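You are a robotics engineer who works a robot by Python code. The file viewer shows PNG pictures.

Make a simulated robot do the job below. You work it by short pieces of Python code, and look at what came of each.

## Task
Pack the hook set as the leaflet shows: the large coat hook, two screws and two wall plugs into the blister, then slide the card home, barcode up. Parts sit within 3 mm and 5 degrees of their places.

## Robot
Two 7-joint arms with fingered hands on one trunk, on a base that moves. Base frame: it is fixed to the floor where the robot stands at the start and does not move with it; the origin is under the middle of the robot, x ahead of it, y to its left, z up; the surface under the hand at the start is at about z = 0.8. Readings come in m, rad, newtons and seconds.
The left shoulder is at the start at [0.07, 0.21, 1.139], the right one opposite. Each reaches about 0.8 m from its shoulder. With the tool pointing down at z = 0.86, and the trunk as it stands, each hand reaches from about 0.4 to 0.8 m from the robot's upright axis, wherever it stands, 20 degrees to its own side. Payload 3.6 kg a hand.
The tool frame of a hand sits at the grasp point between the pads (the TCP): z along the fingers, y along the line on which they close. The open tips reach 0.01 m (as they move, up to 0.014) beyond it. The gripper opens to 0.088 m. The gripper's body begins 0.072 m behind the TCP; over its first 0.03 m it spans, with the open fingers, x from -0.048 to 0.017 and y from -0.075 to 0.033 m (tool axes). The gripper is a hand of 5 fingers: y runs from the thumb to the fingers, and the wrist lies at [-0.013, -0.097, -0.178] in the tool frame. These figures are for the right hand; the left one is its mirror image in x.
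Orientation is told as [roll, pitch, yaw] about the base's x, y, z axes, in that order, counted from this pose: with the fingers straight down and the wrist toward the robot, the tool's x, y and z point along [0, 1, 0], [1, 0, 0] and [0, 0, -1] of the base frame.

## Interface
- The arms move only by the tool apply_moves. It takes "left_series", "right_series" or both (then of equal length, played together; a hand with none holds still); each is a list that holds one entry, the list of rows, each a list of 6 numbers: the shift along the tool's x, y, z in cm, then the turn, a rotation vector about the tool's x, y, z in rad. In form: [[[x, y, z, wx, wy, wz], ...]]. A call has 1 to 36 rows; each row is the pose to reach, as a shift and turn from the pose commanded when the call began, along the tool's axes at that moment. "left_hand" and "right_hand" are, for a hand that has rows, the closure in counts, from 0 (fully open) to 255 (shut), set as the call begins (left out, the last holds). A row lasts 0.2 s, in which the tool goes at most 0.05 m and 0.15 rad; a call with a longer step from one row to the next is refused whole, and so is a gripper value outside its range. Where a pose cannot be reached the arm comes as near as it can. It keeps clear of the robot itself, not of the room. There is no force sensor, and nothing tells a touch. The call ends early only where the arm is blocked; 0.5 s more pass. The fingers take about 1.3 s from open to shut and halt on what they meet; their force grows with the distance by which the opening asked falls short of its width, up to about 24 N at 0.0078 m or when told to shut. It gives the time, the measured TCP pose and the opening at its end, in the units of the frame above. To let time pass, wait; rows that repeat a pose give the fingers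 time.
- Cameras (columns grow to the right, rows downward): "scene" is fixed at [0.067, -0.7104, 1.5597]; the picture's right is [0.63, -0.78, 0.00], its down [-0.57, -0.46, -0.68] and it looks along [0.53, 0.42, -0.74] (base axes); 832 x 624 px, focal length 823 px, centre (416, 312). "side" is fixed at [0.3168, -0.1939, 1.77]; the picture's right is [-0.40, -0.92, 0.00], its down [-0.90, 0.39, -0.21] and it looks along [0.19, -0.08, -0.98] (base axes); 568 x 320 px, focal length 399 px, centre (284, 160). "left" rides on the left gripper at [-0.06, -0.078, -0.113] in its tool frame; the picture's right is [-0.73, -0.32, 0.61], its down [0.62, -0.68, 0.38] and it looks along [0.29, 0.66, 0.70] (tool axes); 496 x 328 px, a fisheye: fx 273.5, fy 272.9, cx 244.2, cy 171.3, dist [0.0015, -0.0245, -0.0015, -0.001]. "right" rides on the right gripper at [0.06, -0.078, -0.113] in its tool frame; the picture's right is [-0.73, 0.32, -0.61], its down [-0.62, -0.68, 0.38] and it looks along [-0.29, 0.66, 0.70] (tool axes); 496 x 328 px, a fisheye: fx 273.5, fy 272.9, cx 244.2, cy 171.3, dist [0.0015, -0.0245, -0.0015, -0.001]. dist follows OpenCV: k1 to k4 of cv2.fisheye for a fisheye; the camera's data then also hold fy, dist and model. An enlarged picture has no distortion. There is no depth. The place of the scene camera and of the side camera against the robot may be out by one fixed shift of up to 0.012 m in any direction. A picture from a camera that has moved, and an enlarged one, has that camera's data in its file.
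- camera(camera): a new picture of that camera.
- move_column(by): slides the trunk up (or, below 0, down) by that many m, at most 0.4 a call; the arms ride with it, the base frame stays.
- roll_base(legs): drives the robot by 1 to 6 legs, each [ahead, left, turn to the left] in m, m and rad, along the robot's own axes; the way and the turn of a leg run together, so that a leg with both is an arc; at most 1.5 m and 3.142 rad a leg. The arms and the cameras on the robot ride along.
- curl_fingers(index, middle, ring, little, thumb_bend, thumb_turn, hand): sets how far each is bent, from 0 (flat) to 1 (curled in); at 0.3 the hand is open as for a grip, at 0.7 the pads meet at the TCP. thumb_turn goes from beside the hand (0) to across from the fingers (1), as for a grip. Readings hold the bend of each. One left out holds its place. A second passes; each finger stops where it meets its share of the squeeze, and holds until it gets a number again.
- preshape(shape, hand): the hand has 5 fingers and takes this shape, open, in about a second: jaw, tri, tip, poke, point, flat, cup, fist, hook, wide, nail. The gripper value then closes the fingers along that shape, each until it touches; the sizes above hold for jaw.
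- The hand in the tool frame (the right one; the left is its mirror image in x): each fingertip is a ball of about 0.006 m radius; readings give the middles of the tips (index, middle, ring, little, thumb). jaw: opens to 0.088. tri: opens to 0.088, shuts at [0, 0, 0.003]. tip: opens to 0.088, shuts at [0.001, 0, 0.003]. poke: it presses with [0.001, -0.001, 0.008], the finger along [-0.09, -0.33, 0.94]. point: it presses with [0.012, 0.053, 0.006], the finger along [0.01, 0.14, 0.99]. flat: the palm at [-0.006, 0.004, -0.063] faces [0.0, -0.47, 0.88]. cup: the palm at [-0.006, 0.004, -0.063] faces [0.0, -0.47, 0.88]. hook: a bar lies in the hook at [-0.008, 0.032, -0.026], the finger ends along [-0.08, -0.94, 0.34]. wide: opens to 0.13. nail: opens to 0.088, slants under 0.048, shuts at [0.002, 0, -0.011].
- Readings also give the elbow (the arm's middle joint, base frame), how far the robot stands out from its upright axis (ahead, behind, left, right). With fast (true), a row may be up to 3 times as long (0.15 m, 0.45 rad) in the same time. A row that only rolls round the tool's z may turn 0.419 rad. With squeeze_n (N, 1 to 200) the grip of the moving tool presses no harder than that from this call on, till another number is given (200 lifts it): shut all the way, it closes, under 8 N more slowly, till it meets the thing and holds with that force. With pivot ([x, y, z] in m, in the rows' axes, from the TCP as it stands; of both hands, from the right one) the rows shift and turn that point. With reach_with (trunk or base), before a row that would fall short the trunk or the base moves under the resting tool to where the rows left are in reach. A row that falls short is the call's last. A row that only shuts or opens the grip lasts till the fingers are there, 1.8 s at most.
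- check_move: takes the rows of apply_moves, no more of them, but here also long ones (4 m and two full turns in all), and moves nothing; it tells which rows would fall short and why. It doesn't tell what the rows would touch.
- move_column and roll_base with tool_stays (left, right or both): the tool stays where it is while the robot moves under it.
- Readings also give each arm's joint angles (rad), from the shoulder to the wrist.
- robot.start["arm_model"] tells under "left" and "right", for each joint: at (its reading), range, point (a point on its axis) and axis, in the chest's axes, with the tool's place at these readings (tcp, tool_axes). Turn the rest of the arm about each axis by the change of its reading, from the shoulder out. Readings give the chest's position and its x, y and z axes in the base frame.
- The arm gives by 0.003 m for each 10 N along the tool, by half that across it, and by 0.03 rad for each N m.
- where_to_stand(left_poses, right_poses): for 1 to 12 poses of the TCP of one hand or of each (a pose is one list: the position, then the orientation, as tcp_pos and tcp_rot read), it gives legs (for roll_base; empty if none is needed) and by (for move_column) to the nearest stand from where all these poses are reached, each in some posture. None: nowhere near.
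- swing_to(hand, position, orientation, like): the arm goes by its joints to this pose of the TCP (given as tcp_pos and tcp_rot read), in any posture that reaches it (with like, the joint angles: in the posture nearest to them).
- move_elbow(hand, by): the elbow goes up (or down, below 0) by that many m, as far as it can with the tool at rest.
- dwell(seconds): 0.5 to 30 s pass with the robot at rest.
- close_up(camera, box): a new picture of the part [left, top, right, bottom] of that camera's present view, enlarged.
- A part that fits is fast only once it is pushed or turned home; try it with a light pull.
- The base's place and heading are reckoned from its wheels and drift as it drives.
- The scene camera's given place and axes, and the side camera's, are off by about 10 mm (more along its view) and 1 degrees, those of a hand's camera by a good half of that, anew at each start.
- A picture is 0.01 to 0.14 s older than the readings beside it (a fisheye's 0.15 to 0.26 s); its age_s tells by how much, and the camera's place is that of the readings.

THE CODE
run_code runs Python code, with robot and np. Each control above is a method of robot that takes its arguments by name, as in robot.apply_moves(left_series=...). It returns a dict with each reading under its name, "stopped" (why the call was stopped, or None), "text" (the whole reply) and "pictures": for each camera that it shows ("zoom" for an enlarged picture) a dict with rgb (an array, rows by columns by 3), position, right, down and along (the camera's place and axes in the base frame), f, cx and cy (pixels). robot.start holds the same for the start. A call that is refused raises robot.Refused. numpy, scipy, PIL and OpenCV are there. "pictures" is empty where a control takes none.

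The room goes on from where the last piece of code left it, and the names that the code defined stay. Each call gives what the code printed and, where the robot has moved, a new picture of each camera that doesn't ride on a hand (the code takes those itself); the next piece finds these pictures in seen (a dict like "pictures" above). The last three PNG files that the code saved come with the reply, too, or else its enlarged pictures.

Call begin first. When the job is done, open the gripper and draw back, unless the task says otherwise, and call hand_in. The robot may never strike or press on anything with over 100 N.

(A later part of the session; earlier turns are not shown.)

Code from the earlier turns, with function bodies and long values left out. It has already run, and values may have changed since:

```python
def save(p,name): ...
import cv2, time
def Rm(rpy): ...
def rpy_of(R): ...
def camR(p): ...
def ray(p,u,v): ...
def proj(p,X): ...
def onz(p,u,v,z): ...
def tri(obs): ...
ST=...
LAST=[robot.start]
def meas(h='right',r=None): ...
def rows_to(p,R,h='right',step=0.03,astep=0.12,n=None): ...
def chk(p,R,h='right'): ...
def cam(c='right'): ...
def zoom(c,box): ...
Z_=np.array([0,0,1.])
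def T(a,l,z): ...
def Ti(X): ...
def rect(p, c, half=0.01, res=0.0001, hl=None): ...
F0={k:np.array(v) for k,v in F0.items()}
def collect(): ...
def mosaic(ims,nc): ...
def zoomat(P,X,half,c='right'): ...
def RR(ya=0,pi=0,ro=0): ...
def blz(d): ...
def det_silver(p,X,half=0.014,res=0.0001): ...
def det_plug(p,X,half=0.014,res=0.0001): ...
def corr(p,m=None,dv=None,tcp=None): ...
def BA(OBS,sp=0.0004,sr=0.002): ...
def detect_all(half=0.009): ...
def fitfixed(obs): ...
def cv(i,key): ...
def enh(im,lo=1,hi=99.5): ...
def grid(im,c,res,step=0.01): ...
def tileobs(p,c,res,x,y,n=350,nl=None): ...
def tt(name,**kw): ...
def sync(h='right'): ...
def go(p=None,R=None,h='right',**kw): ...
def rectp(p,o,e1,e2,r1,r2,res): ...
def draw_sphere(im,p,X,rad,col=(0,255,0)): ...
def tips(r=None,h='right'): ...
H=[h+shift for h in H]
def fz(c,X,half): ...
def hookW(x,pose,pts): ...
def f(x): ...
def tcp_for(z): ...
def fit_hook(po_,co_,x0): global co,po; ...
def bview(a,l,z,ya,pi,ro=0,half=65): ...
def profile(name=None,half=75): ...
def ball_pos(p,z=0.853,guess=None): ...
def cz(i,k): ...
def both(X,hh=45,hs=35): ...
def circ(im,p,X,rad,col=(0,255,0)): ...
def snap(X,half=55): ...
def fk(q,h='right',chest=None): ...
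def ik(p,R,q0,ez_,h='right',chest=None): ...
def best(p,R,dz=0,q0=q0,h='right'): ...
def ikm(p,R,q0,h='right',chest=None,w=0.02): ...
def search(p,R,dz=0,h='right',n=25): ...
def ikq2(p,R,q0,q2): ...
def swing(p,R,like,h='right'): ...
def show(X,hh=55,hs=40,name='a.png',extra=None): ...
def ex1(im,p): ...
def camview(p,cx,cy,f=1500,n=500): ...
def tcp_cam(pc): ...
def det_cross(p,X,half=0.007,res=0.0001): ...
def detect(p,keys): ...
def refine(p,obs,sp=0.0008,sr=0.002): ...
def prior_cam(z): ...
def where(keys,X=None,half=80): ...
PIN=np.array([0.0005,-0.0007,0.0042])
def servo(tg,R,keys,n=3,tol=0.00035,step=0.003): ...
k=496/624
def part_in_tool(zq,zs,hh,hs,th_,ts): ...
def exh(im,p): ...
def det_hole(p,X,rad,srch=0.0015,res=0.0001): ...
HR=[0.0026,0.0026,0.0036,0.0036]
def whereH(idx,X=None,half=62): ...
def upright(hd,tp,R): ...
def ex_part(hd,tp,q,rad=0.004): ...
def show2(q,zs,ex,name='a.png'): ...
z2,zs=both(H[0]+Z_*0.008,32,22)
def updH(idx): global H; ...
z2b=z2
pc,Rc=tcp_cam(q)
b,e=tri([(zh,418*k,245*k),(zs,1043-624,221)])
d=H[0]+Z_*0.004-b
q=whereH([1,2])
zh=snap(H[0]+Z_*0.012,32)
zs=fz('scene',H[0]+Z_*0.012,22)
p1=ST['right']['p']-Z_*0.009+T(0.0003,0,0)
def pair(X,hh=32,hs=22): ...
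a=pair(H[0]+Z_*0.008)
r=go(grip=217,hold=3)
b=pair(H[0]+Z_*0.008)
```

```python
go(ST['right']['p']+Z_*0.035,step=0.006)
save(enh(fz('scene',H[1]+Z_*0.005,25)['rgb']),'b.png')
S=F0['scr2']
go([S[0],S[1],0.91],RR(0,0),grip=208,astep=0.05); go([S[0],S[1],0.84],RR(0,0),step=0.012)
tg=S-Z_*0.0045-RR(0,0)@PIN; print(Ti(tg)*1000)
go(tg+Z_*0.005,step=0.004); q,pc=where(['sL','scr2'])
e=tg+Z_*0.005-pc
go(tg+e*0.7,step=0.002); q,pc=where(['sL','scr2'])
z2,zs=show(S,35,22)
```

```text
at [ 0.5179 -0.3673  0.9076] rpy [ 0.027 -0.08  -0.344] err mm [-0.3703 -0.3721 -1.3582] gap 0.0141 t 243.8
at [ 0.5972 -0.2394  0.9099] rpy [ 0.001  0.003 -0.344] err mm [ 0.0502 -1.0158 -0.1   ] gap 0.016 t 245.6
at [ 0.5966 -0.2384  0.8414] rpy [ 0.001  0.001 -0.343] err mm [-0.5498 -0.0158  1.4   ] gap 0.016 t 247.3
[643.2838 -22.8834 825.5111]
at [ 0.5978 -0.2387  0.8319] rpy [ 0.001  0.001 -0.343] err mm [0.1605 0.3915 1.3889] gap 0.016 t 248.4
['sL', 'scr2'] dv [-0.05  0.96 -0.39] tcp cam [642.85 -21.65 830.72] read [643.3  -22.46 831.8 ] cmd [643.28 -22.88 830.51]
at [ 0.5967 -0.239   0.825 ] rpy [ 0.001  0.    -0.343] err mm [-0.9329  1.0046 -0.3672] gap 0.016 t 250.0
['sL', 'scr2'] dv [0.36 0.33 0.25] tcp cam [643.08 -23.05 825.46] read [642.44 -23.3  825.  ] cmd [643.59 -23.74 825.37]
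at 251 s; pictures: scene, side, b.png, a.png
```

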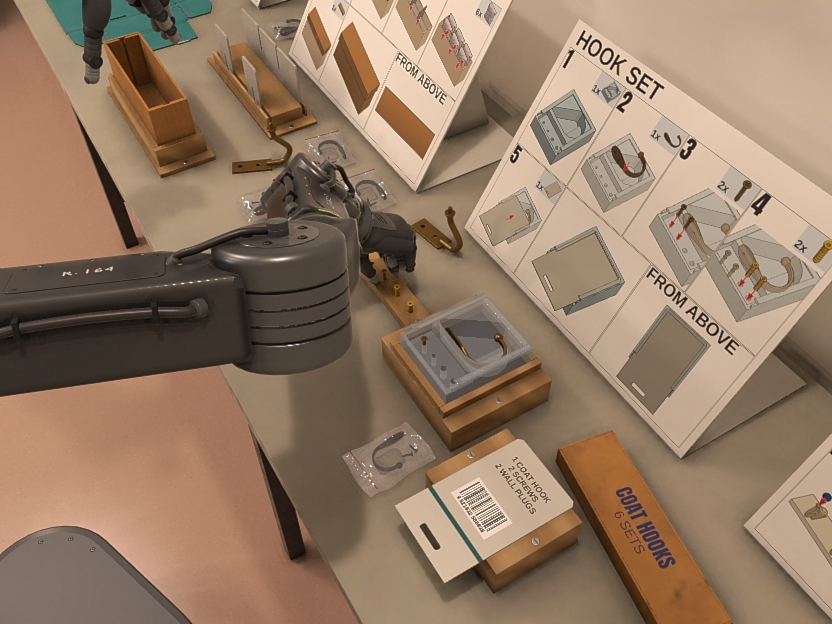

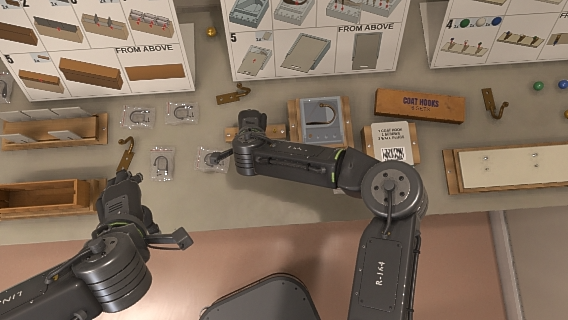

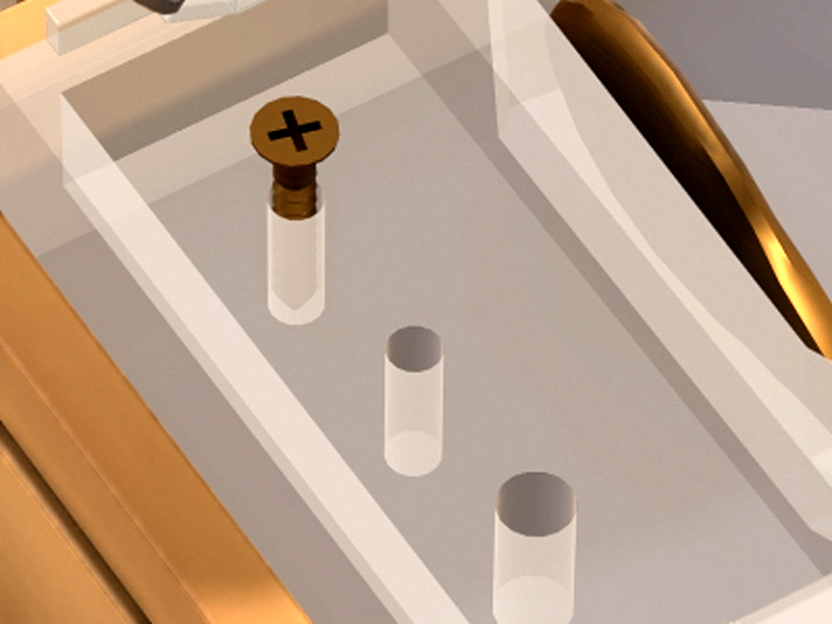

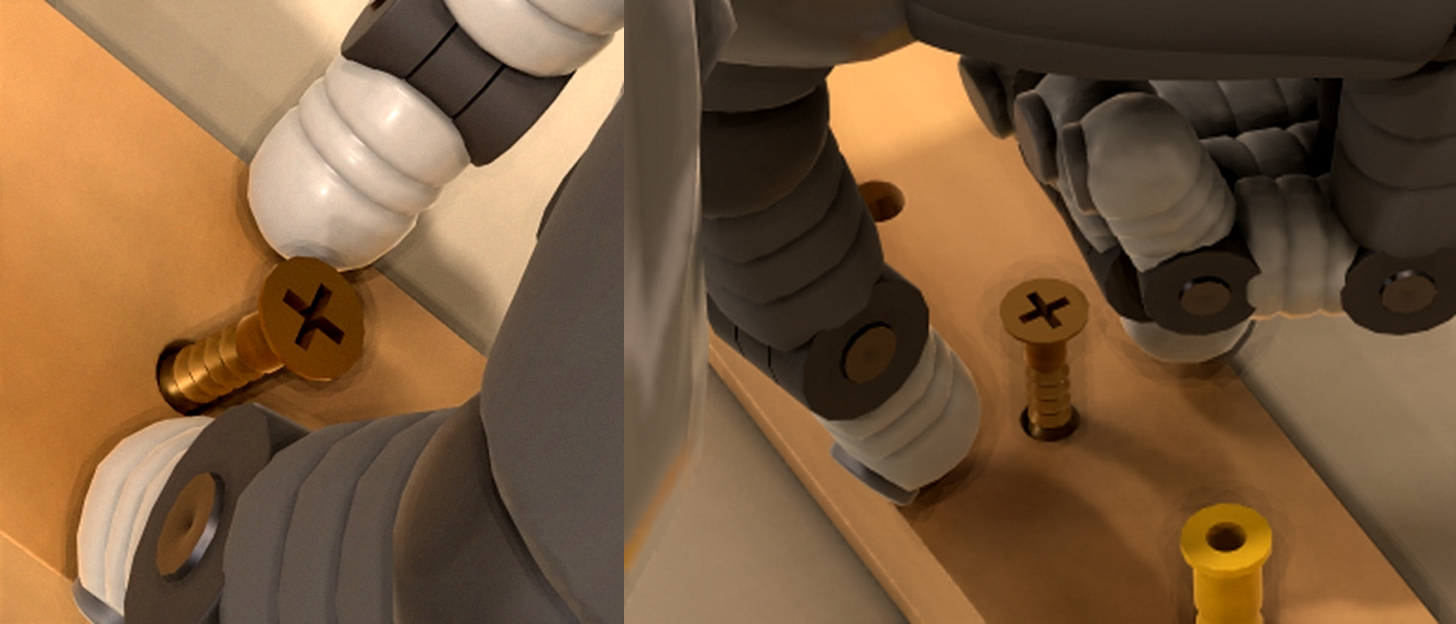

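```python
PIN=np.array([0.0012,-0.0007,0.0042])
go(ST['right']['p']+T(0.0003,-0.0007,0)); q,pc=where(['sL','scr2'])
r=go(grip=238,hold=6,squeeze_n=4); print(r['right_fingertips'],r['right_bend'])
a=pair(S,30,20)
p0=ST['right']['p'].copy(); r=go(p0+Z_*0.005,step=0.002)
b=pair(S,30,20); save(np.vstack([a,b]),'a.png')
```

```text
at [ 0.5967 -0.2392  0.825 ] rpy [ 0.001  0.    -0.343] err mm [-0.9785  1.5648 -0.3672] gap 0.016 t 251.3
['sL', 'scr2'] dv [0.33 0.57 0.25] tcp cam [643.02 -23.08 825.46] read [642.34 -23.34 825.  ] cmd [643.89 -24.44 825.37]
at [ 0.5966 -0.2392  0.825 ] rpy [ 0.001  0.    -0.343] err mm [-1.0785  1.5648 -0.3672] gap 0.0051 t 253.8
[[0.0011, 0.0086, 0.0026], [-0.0071, -0.003, -0.0394], [-0.0211, -0.0056, -0.0464], [-0.0306, -0.0072, -0.0525], [-0.0006, -0.0098, 0.0027]] [0.67, 0.93, 0.95, 0.96, 0.68, 1.0]
at [ 0.5977 -0.2397  0.8285] rpy [ 0.001  0.    -0.343] err mm [ 0.0215  1.0648 -1.8672] gap 0.0051 t 255.3
at 256 s; pictures: scene, side, a.png
```

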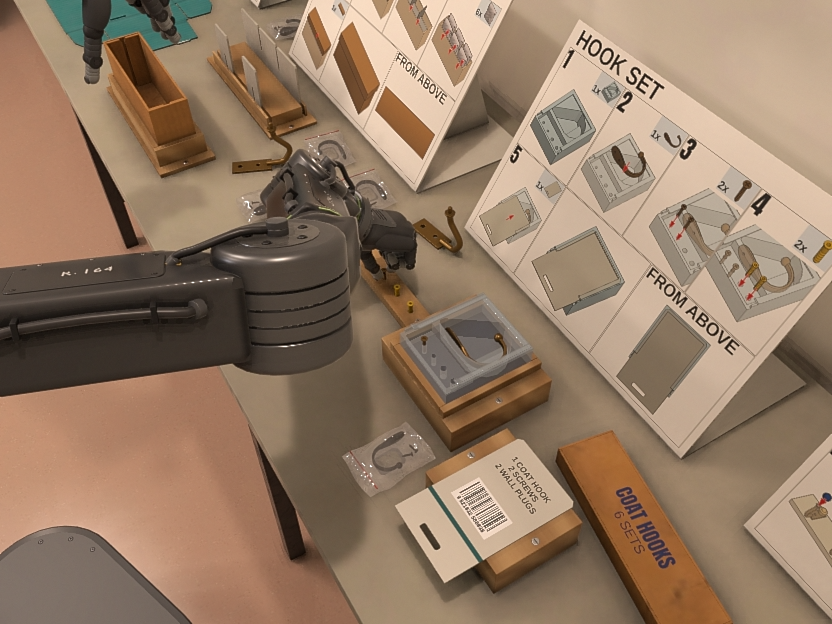

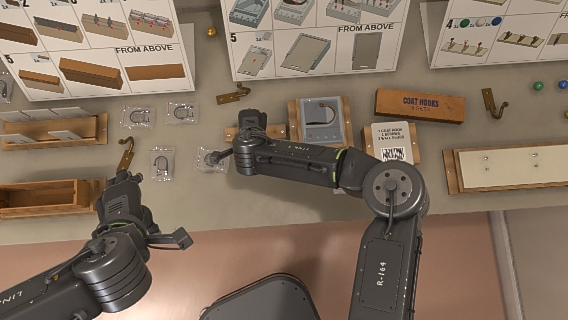

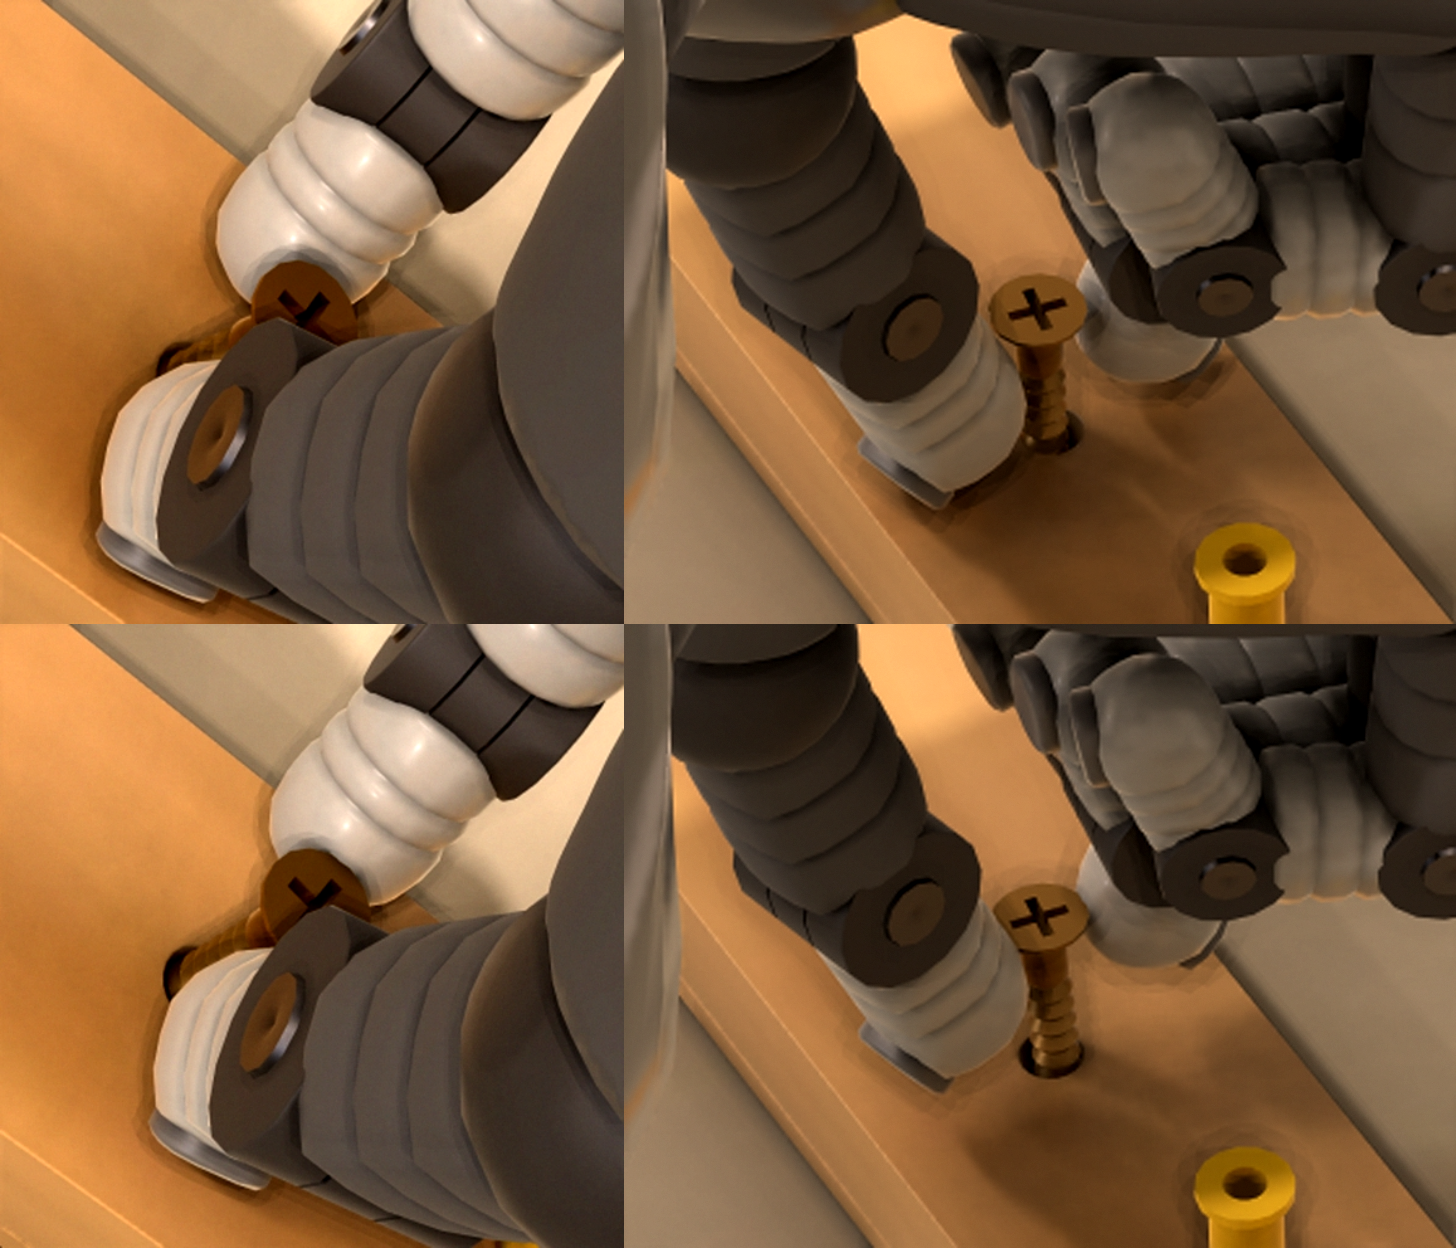

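```python
go(p0,step=0.002)
go(grip=215,hold=3); q,pc=where(['sL'])
r=go(grip=243,hold=6,squeeze_n=4); print(r['right_fingertips'],r['right_bend'])
a=pair(S,30,20)
r=go(p0+Z_*0.005,step=0.002); print(r['right_fingertips'])
b=pair(S,30,20); save(np.vstack([a,b]),'a.png')
```

```text
at [ 0.5963 -0.2403  0.8258] rpy [ 0.003  0.    -0.343] err mm [-1.3785  0.4648  0.4328] gap 0.0051 t 257.1
at [ 0.5963 -0.2402  0.8256] rpy [ 0.001  0.    -0.343] err mm [-1.3785  0.5648  0.2328] gap 0.0156 t 258.3
['sL'] dv [0.63 0.33 0.31] tcp cam [643.66 -23.73 825.75] read [642.4  -24.38 825.6 ] cmd [643.89 -24.44 825.37]
at [ 0.5963 -0.2403  0.8257] rpy [ 0.001  0.    -0.343] err mm [-1.3785  0.4648  0.3328] gap 0.0004 t 261.5
[[0.001, 0.0046, 0.005], [-0.007, -0.0027, -0.0429], [-0.0206, -0.0064, -0.0496], [-0.0305, -0.0055, -0.0549], [-0.0001, -0.0092, 0.0034]] [0.69, 0.95, 0.97, 0.99, 0.69, 1.0]
at [ 0.5982 -0.2403  0.8292] rpy [ 0.001  0.    -0.343] err mm [ 0.5215  0.4648 -1.1672] gap 0.0 t 263.2
[[0.0017, 0.0052, 0.0043], [-0.007, -0.003, -0.0416], [-0.0211, -0.0057, -0.0483], [-0.0311, -0.0072, -0.054], [0.0001, -0.0074, 0.0016]]
at 264 s; pictures: scene, side, a.png
```

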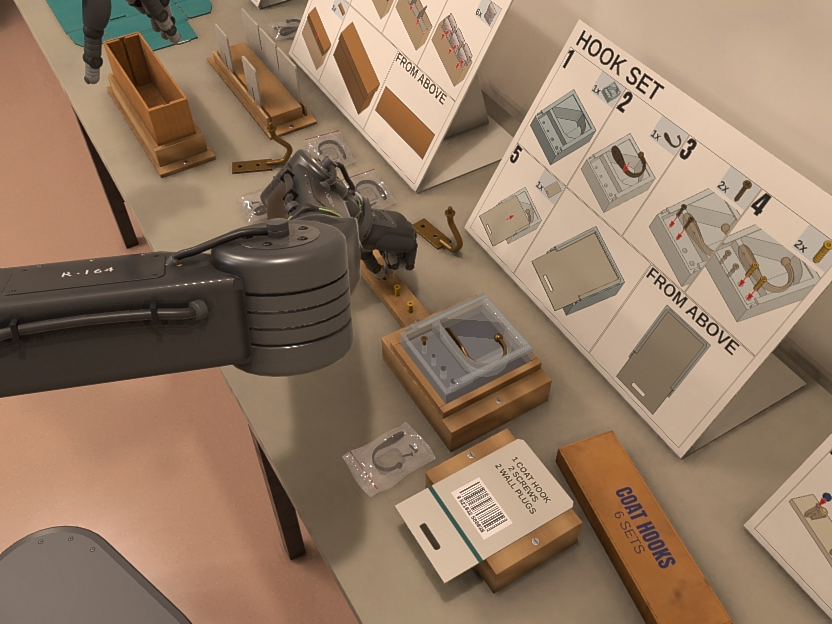

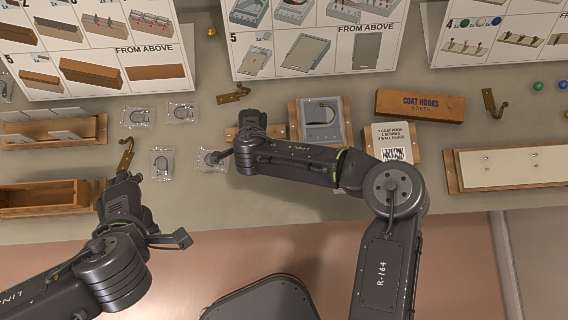

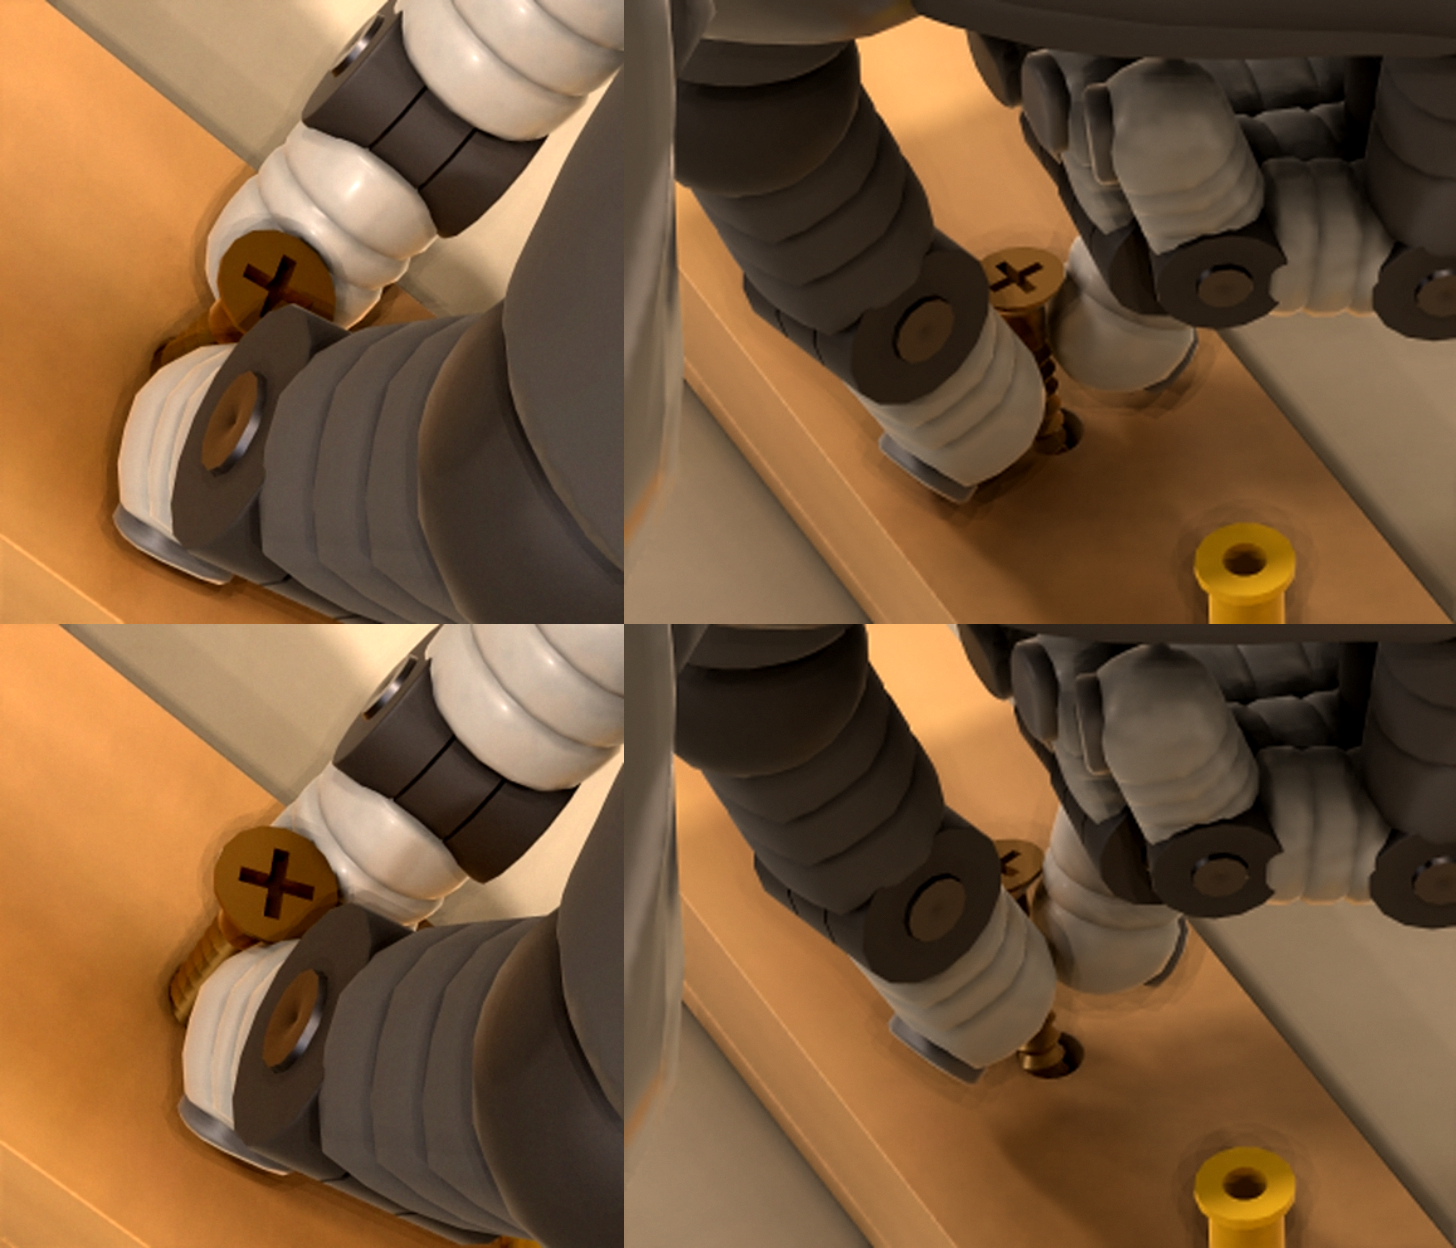

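```python
go(p0+Z_*0.001,step=0.002)
go(grip=210,hold=4); q,pc=where(['sL'])
z2,zs=show(S,35,22,extra=lambda im,p:circ(im,p,S,0.004))
```

```text
at [ 0.5975 -0.2397  0.8268] rpy [ 0.003  0.    -0.343] err mm [-0.1785  1.0648  0.4328] gap 0.0 t 264.9
at [ 0.5974 -0.2399  0.8252] rpy [ 0.001  0.    -0.343] err mm [-0.2785  0.8648 -1.1672] gap 0.0152 t 266.9
['sL'] dv [0.02 0.04 0.  ] tcp cam [643.55 -23.84 825.7 ] read [643.3  -23.63 825.2 ] cmd [643.89 -24.44 826.37]
at 268 s; pictures: scene, side, a.png
```

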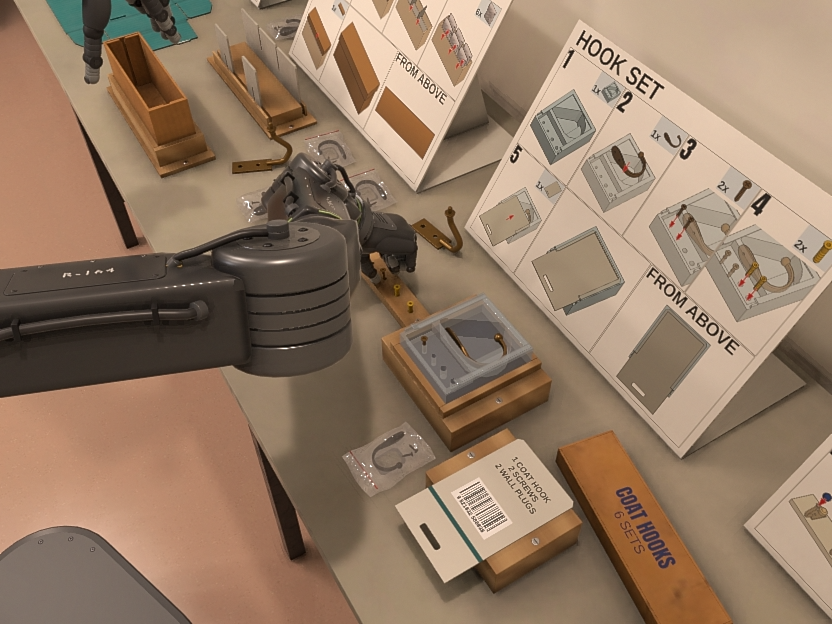

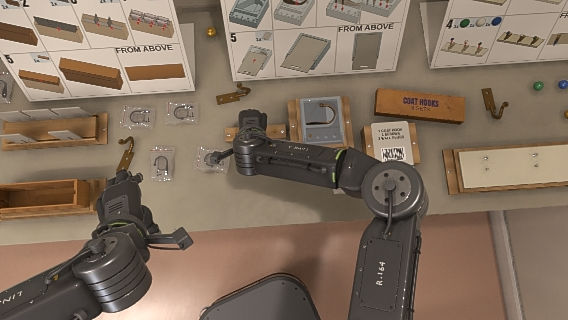

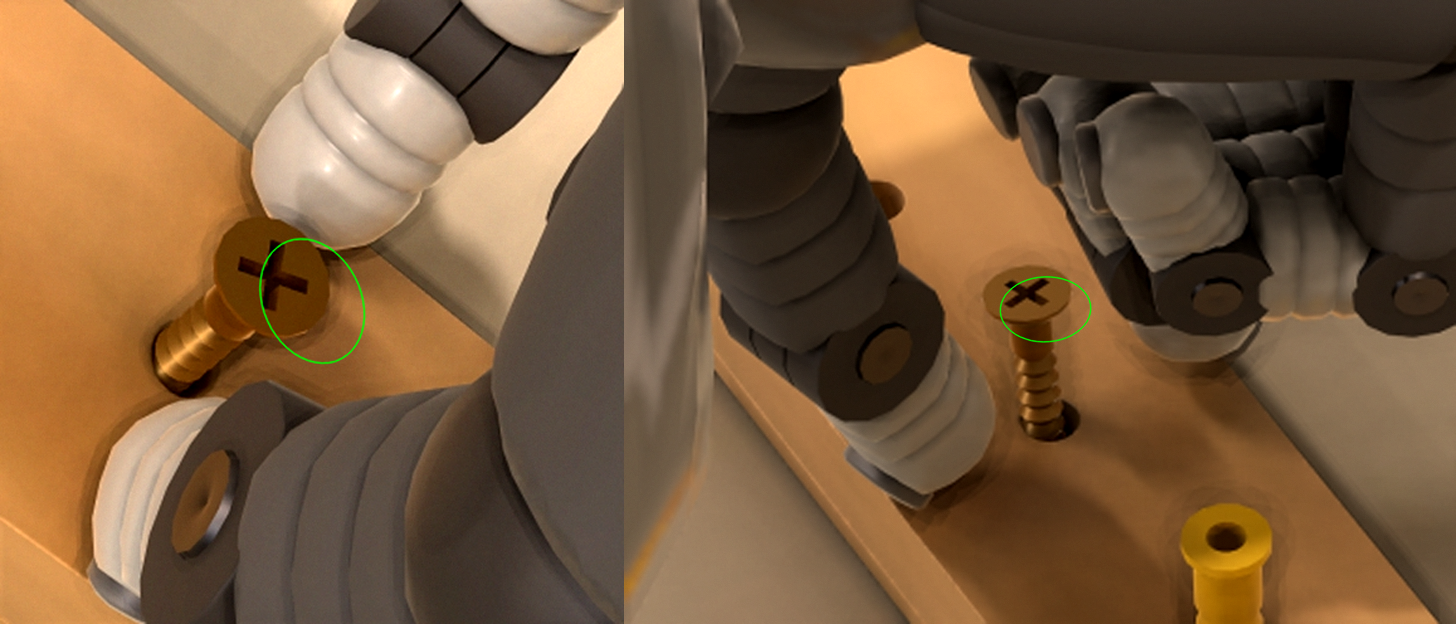

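```python
zh=dict(z2)
for kk in ('position','right','down','along'): zh[kk]=q[kk]
hdW,e=tri([(zh,272*k,277*k),(zs,1027-624,294)]); print(Ti(hdW-S)*1000,e)
base=np.array([S[0],S[1],0.806]); ax=(hdW-base)/np.linalg.norm(hdW-base); print(Ti(ax))
PIN=np.array([0.0008,-0.0007,0.0042])
tg=hdW-ax*0.0027-RR(0,0)@PIN; print(Ti(tg)*1000)
go(tg+T(0,0.0,0.002),step=0.002,quiet=True); go(tg,step=0.002); q,pc=where(['sL'])
z2,zs=show(S,35,22)
```

```text
[-0.3277  2.6303 -0.2347] [0.02, 0.02]
[-0.0166  0.1331  0.991 ]
[643.0009 -20.9126 827.1008]
at [ 0.5969 -0.2371  0.8281] rpy [ 0.001  0.    -0.343] err mm [-1.1398  0.0411  0.9992] gap 0.0152 t 269.4
['sL'] dv [-0.04  0.25 -0.09] tcp cam [642.38 -20.72 827.36] read [641.82 -21.29 827.8 ] cmd [643.   -20.91 827.1 ]
at 270 s; pictures: scene, side, a.png
```

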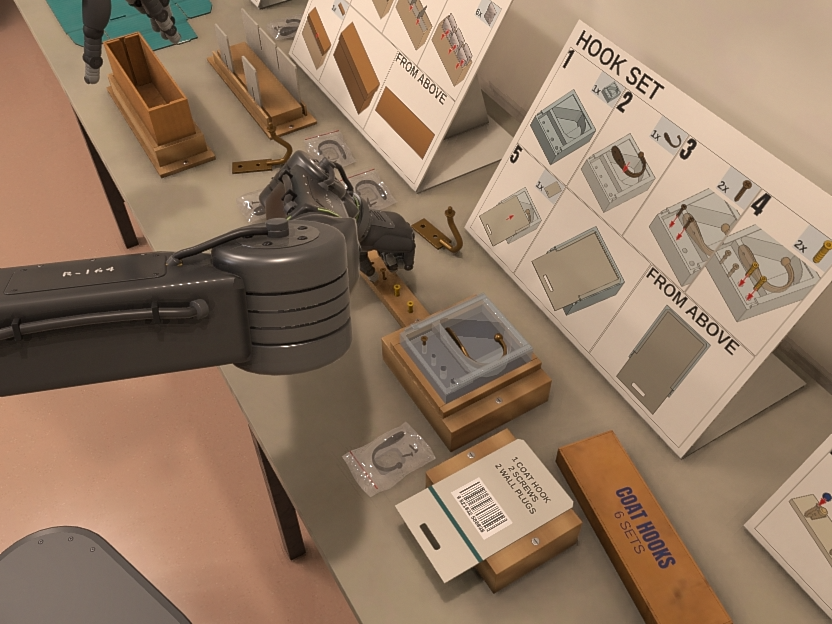

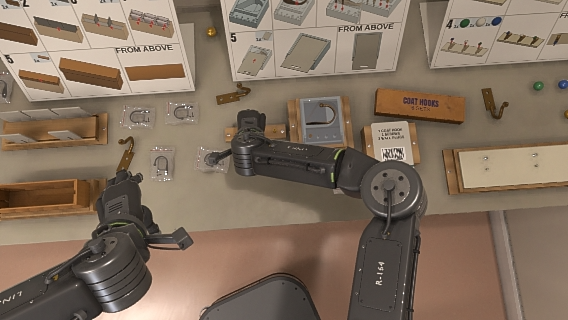

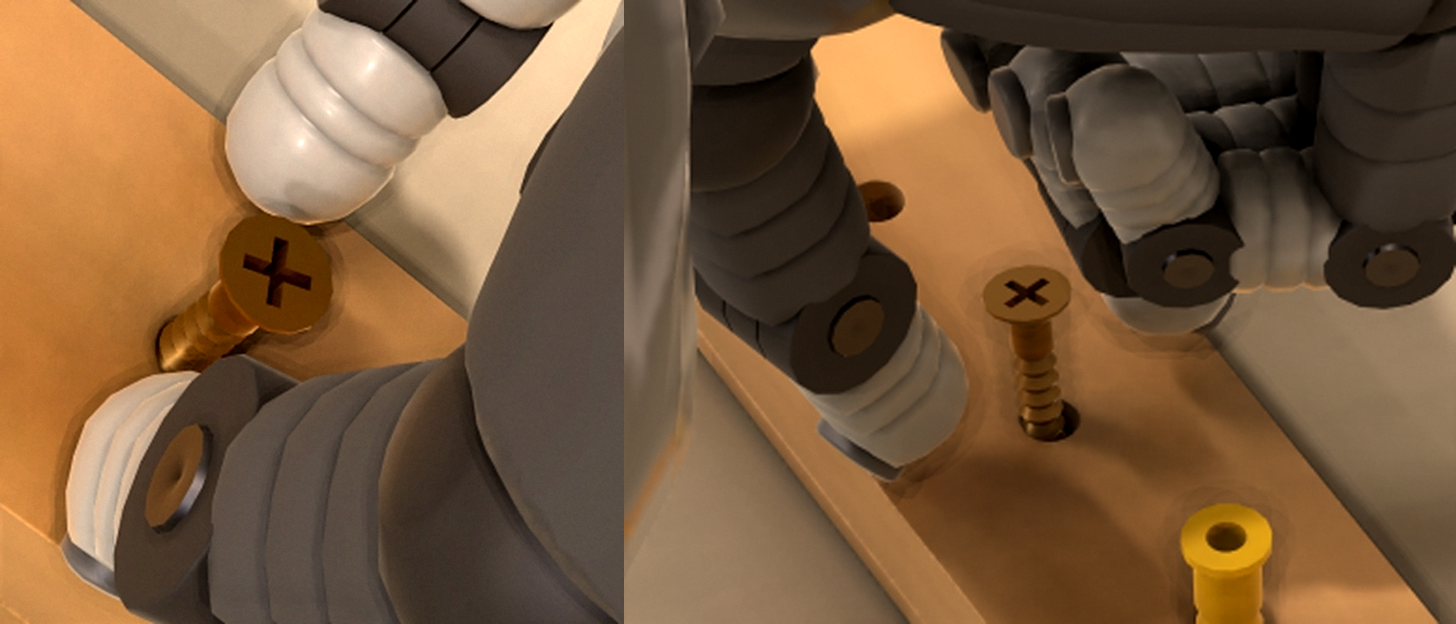

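```python
r=go(grip=238,hold=6,squeeze_n=3); print(r['right_fingertips'],r['right_bend'])
a=pair(S,30,20)
p0=ST['right']['p'].copy(); r=go(p0+ax*0.004,step=0.002); print(r['right_fingertips'])
b=pair(S,30,20); save(np.vstack([a,b]),'a.png')
```

```text
at [ 0.5968 -0.2371  0.8279] rpy [ 0.001  0.    -0.343] err mm [-1.2398  0.0411  0.7992] gap 0.0059 t 273.2
[[0.0016, 0.0089, 0.0021], [-0.0073, -0.0027, -0.0408], [-0.0206, -0.0056, -0.0468], [-0.0304, -0.0067, -0.0528], [-0.0005, -0.0105, 0.0026]] [0.67, 0.93, 0.95, 0.96, 0.68, 1.0]
at [ 0.5967 -0.2359  0.832 ] rpy [ 0.001  0.    -0.343] err mm [-1.4575  0.7175  0.9353] gap 0.0059 t 274.5
[[0.0016, 0.0089, 0.0021], [-0.0066, -0.0032, -0.0394], [-0.0206, -0.0056, -0.0468], [-0.0304, -0.0067, -0.0528], [-0.0005, -0.0105, 0.0026]]
at 275 s; pictures: scene, side, a.png
```

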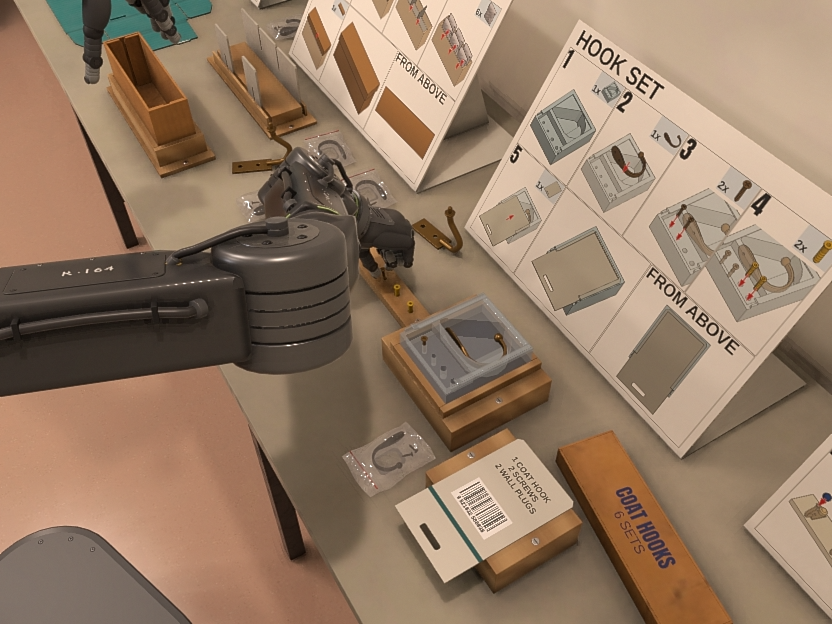

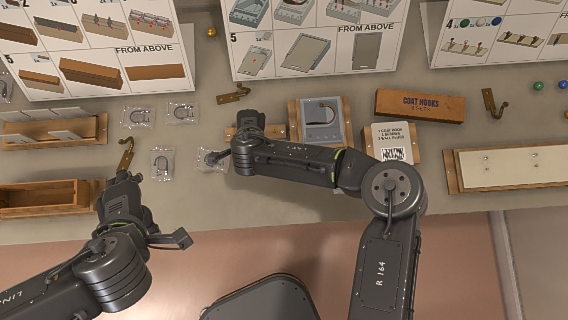

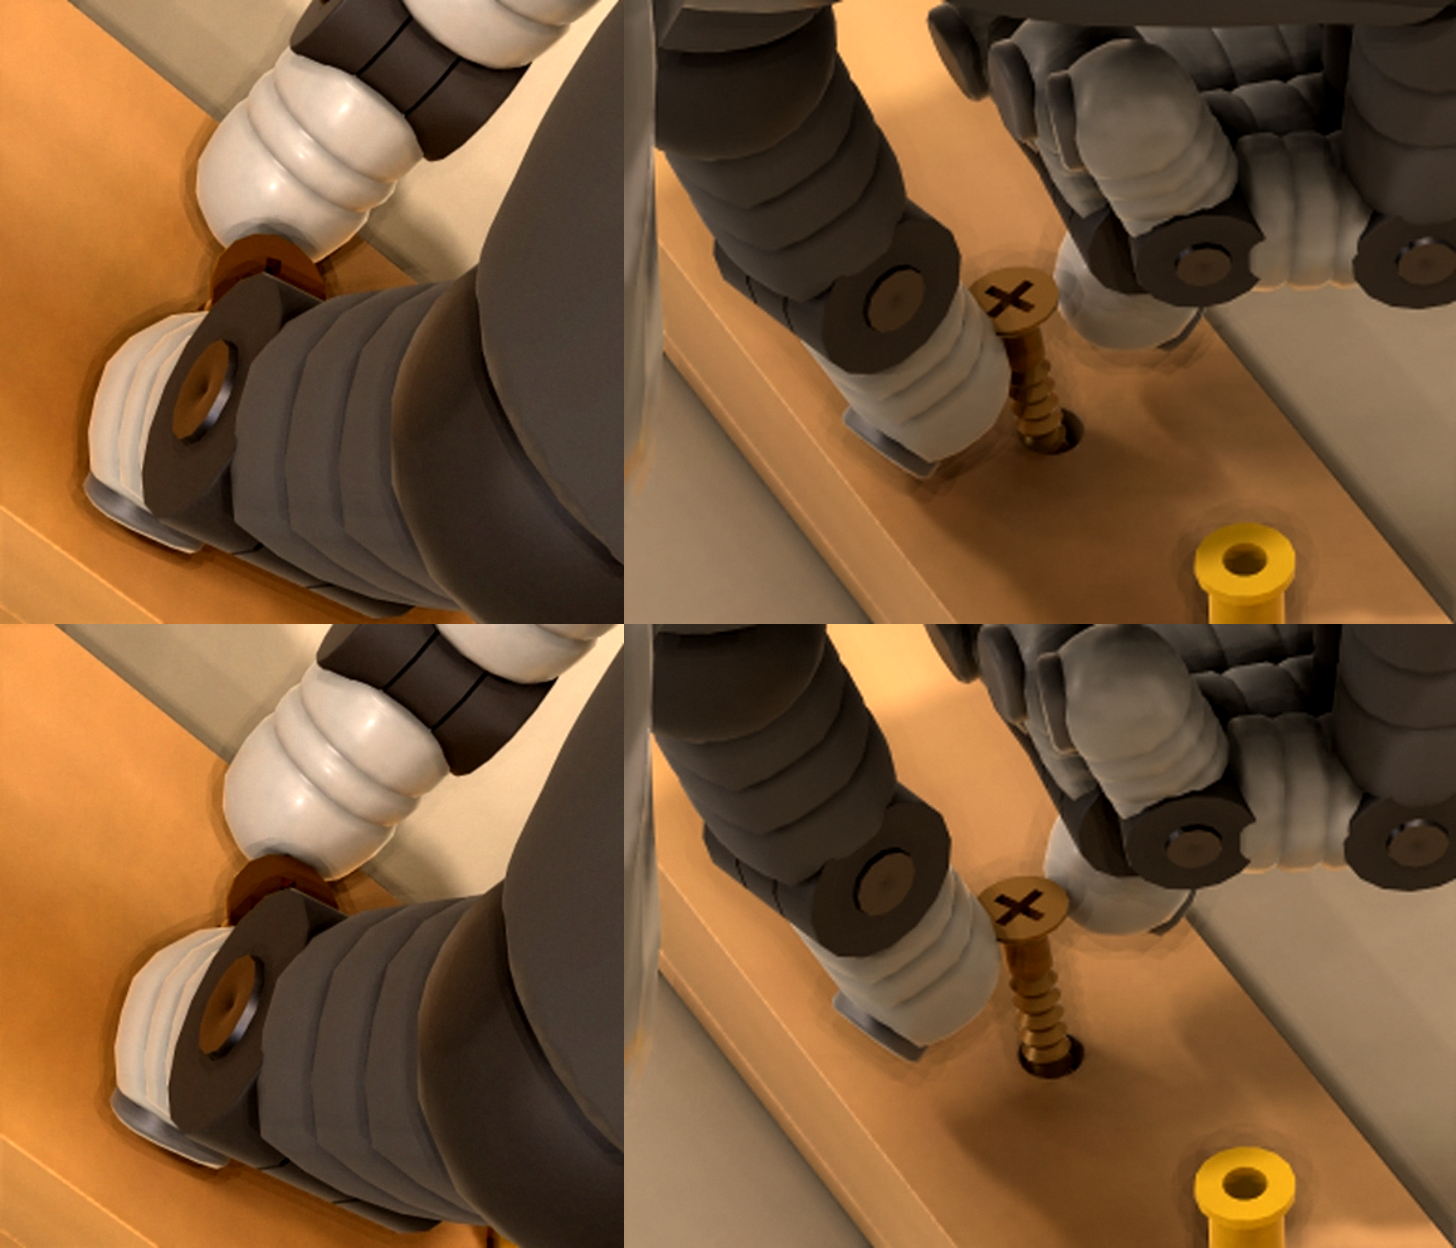

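```python
r=go(grip=255,hold=6,squeeze_n=3); print(r['right_fingertips'],r['right_bend'])
a=pair(S,30,20)
LAST[0]=robot.dwell(seconds=2); print(LAST[0]['right_fingertips'],LAST[0]['right_finger_gap'])
b=pair(S,30,20); save(np.vstack([a,b]),'a.png')
```

```text
at [ 0.5969 -0.236   0.8322] rpy [ 0.001  0.    -0.343] err mm [-1.2575  0.6175  1.1353] gap 0.0003 t 276.6
[[0.0011, 0.0071, 0.0034], [-0.006, -0.0032, -0.0438], [-0.0209, -0.0054, -0.0514], [-0.0315, -0.006, -0.0561], [0.0, -0.0054, 0.0031]] [0.68, 0.97, 0.98, 1.0, 0.7, 1.0]
[[0.0011, 0.0071, 0.0034], [-0.006, -0.0032, -0.0438], [-0.0209, -0.0054, -0.0514], [-0.0315, -0.006, -0.0561], [0.0, -0.0054, 0.0031]] 0.0003
at 280 s; pictures: scene, side, a.png
```

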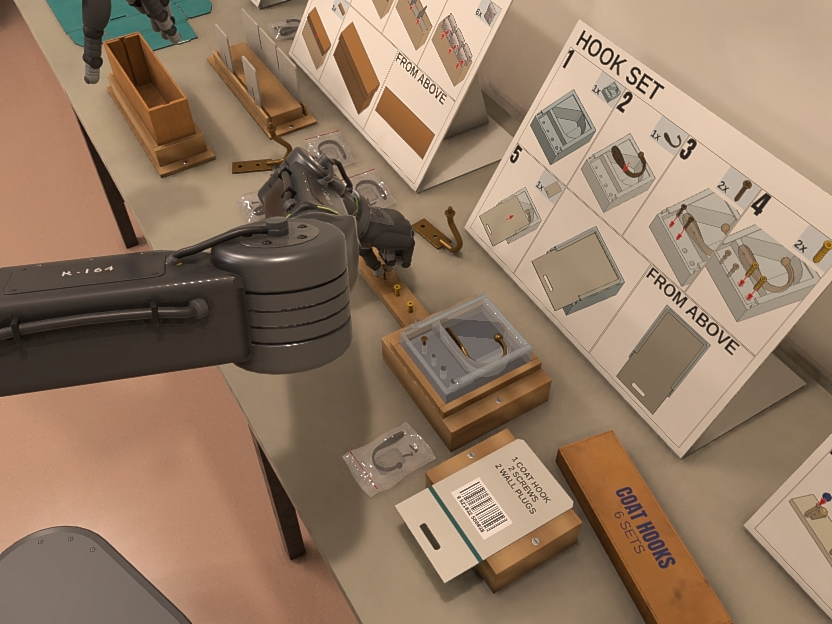

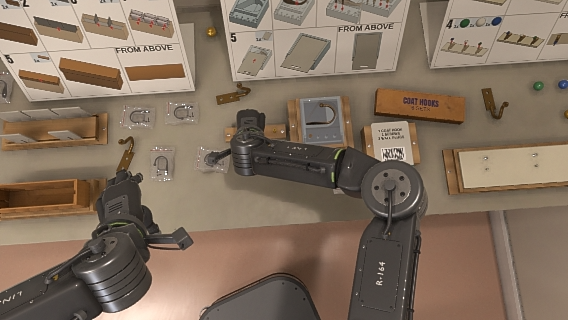

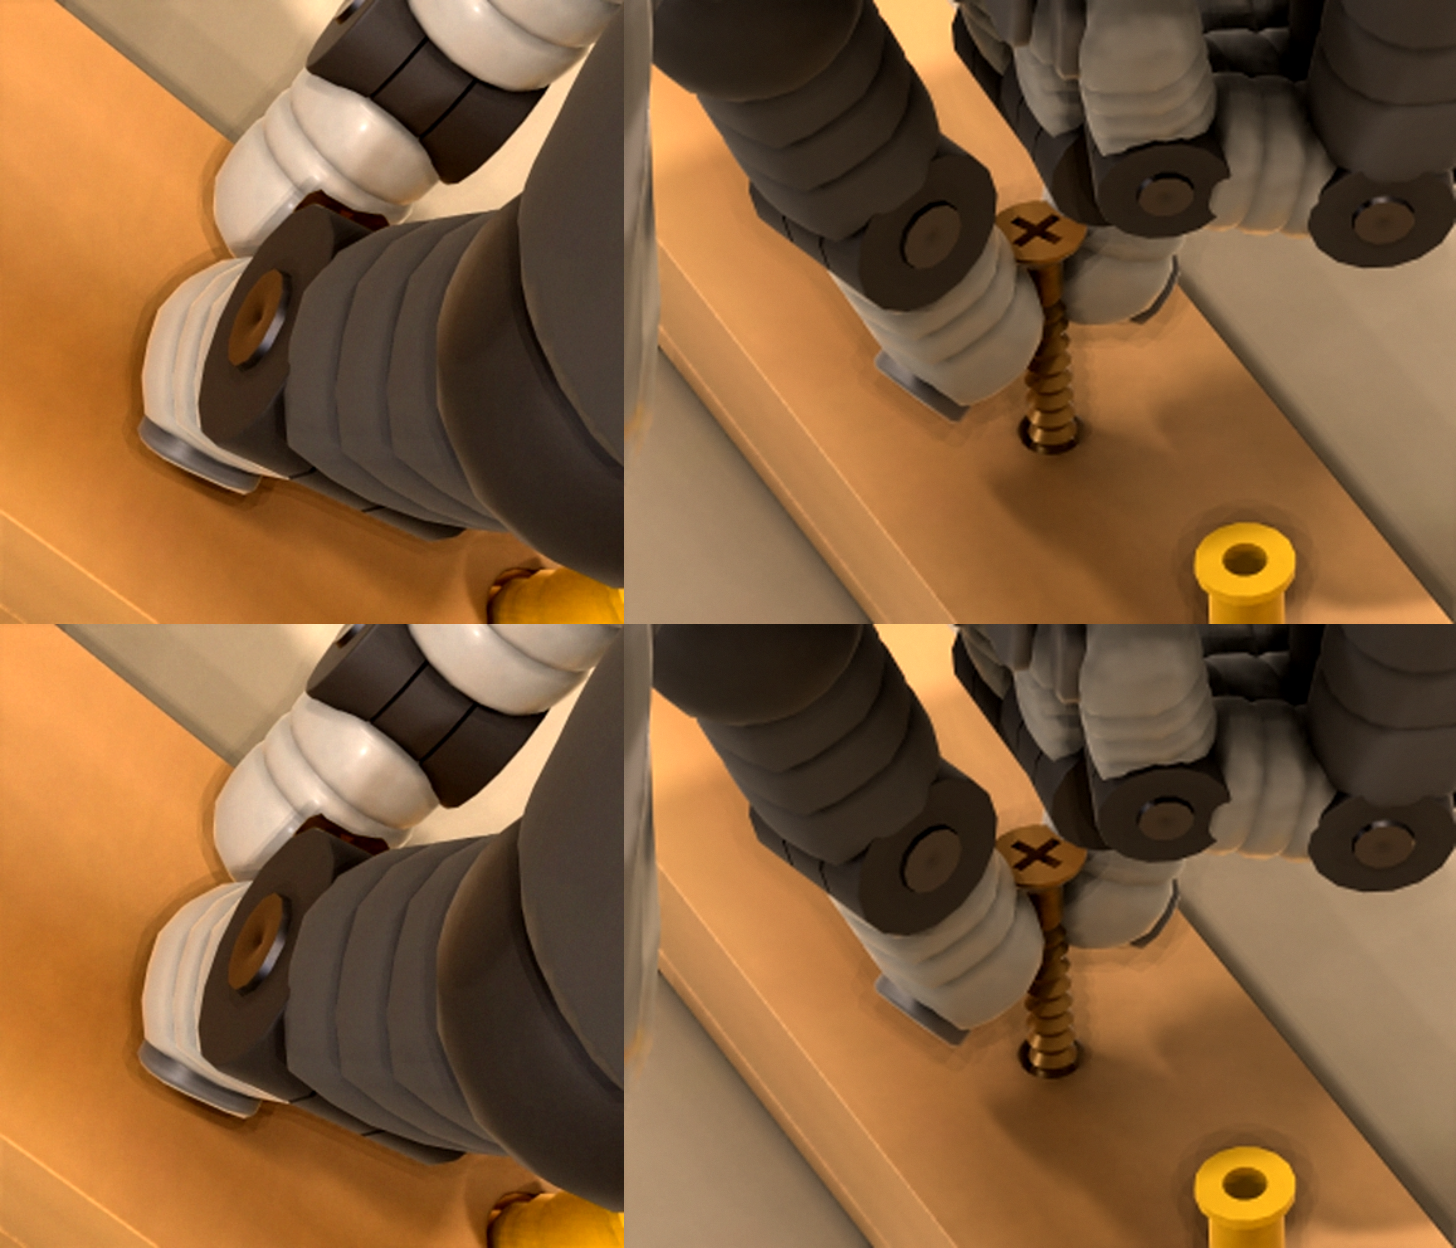

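```python
r=go(ST['right']['p']+Z_*0.018+T(0,0.001,0),step=0.003); print(r['right_fingertips'])
q,pc=where(['sL','pl1'])
def shot(X,hh=35,hs=22,ex=None):
    zh=snap(X,hh)
    for kk in ('position','right','down','along'): zh[kk]=q[kk]
    zs=fz('scene',X,hs); show2(zh,zs,ex); return zh,zs
zh,zs=shot(meas()[0]-Z_*0.010)
```

```text
at [ 0.5981 -0.2363  0.8482] rpy [ 0.001  0.    -0.343] err mm [-0.3957 -0.6236 -0.8647] gap 0.0003 t 281.4
[[0.0011, 0.0071, 0.0034], [-0.006, -0.0032, -0.0438], [-0.0209, -0.0054, -0.0514], [-0.0315, -0.006, -0.0561], [0.0, -0.0054, 0.0031]]
['sL', 'pl1'] dv [0.36 0.41 0.27] tcp cam [643.07 -19.16 849.09] read [643.   -20.13 848.4 ] cmd [642.93 -19.38 849.06]
at 282 s; pictures: scene, side, a.png
```

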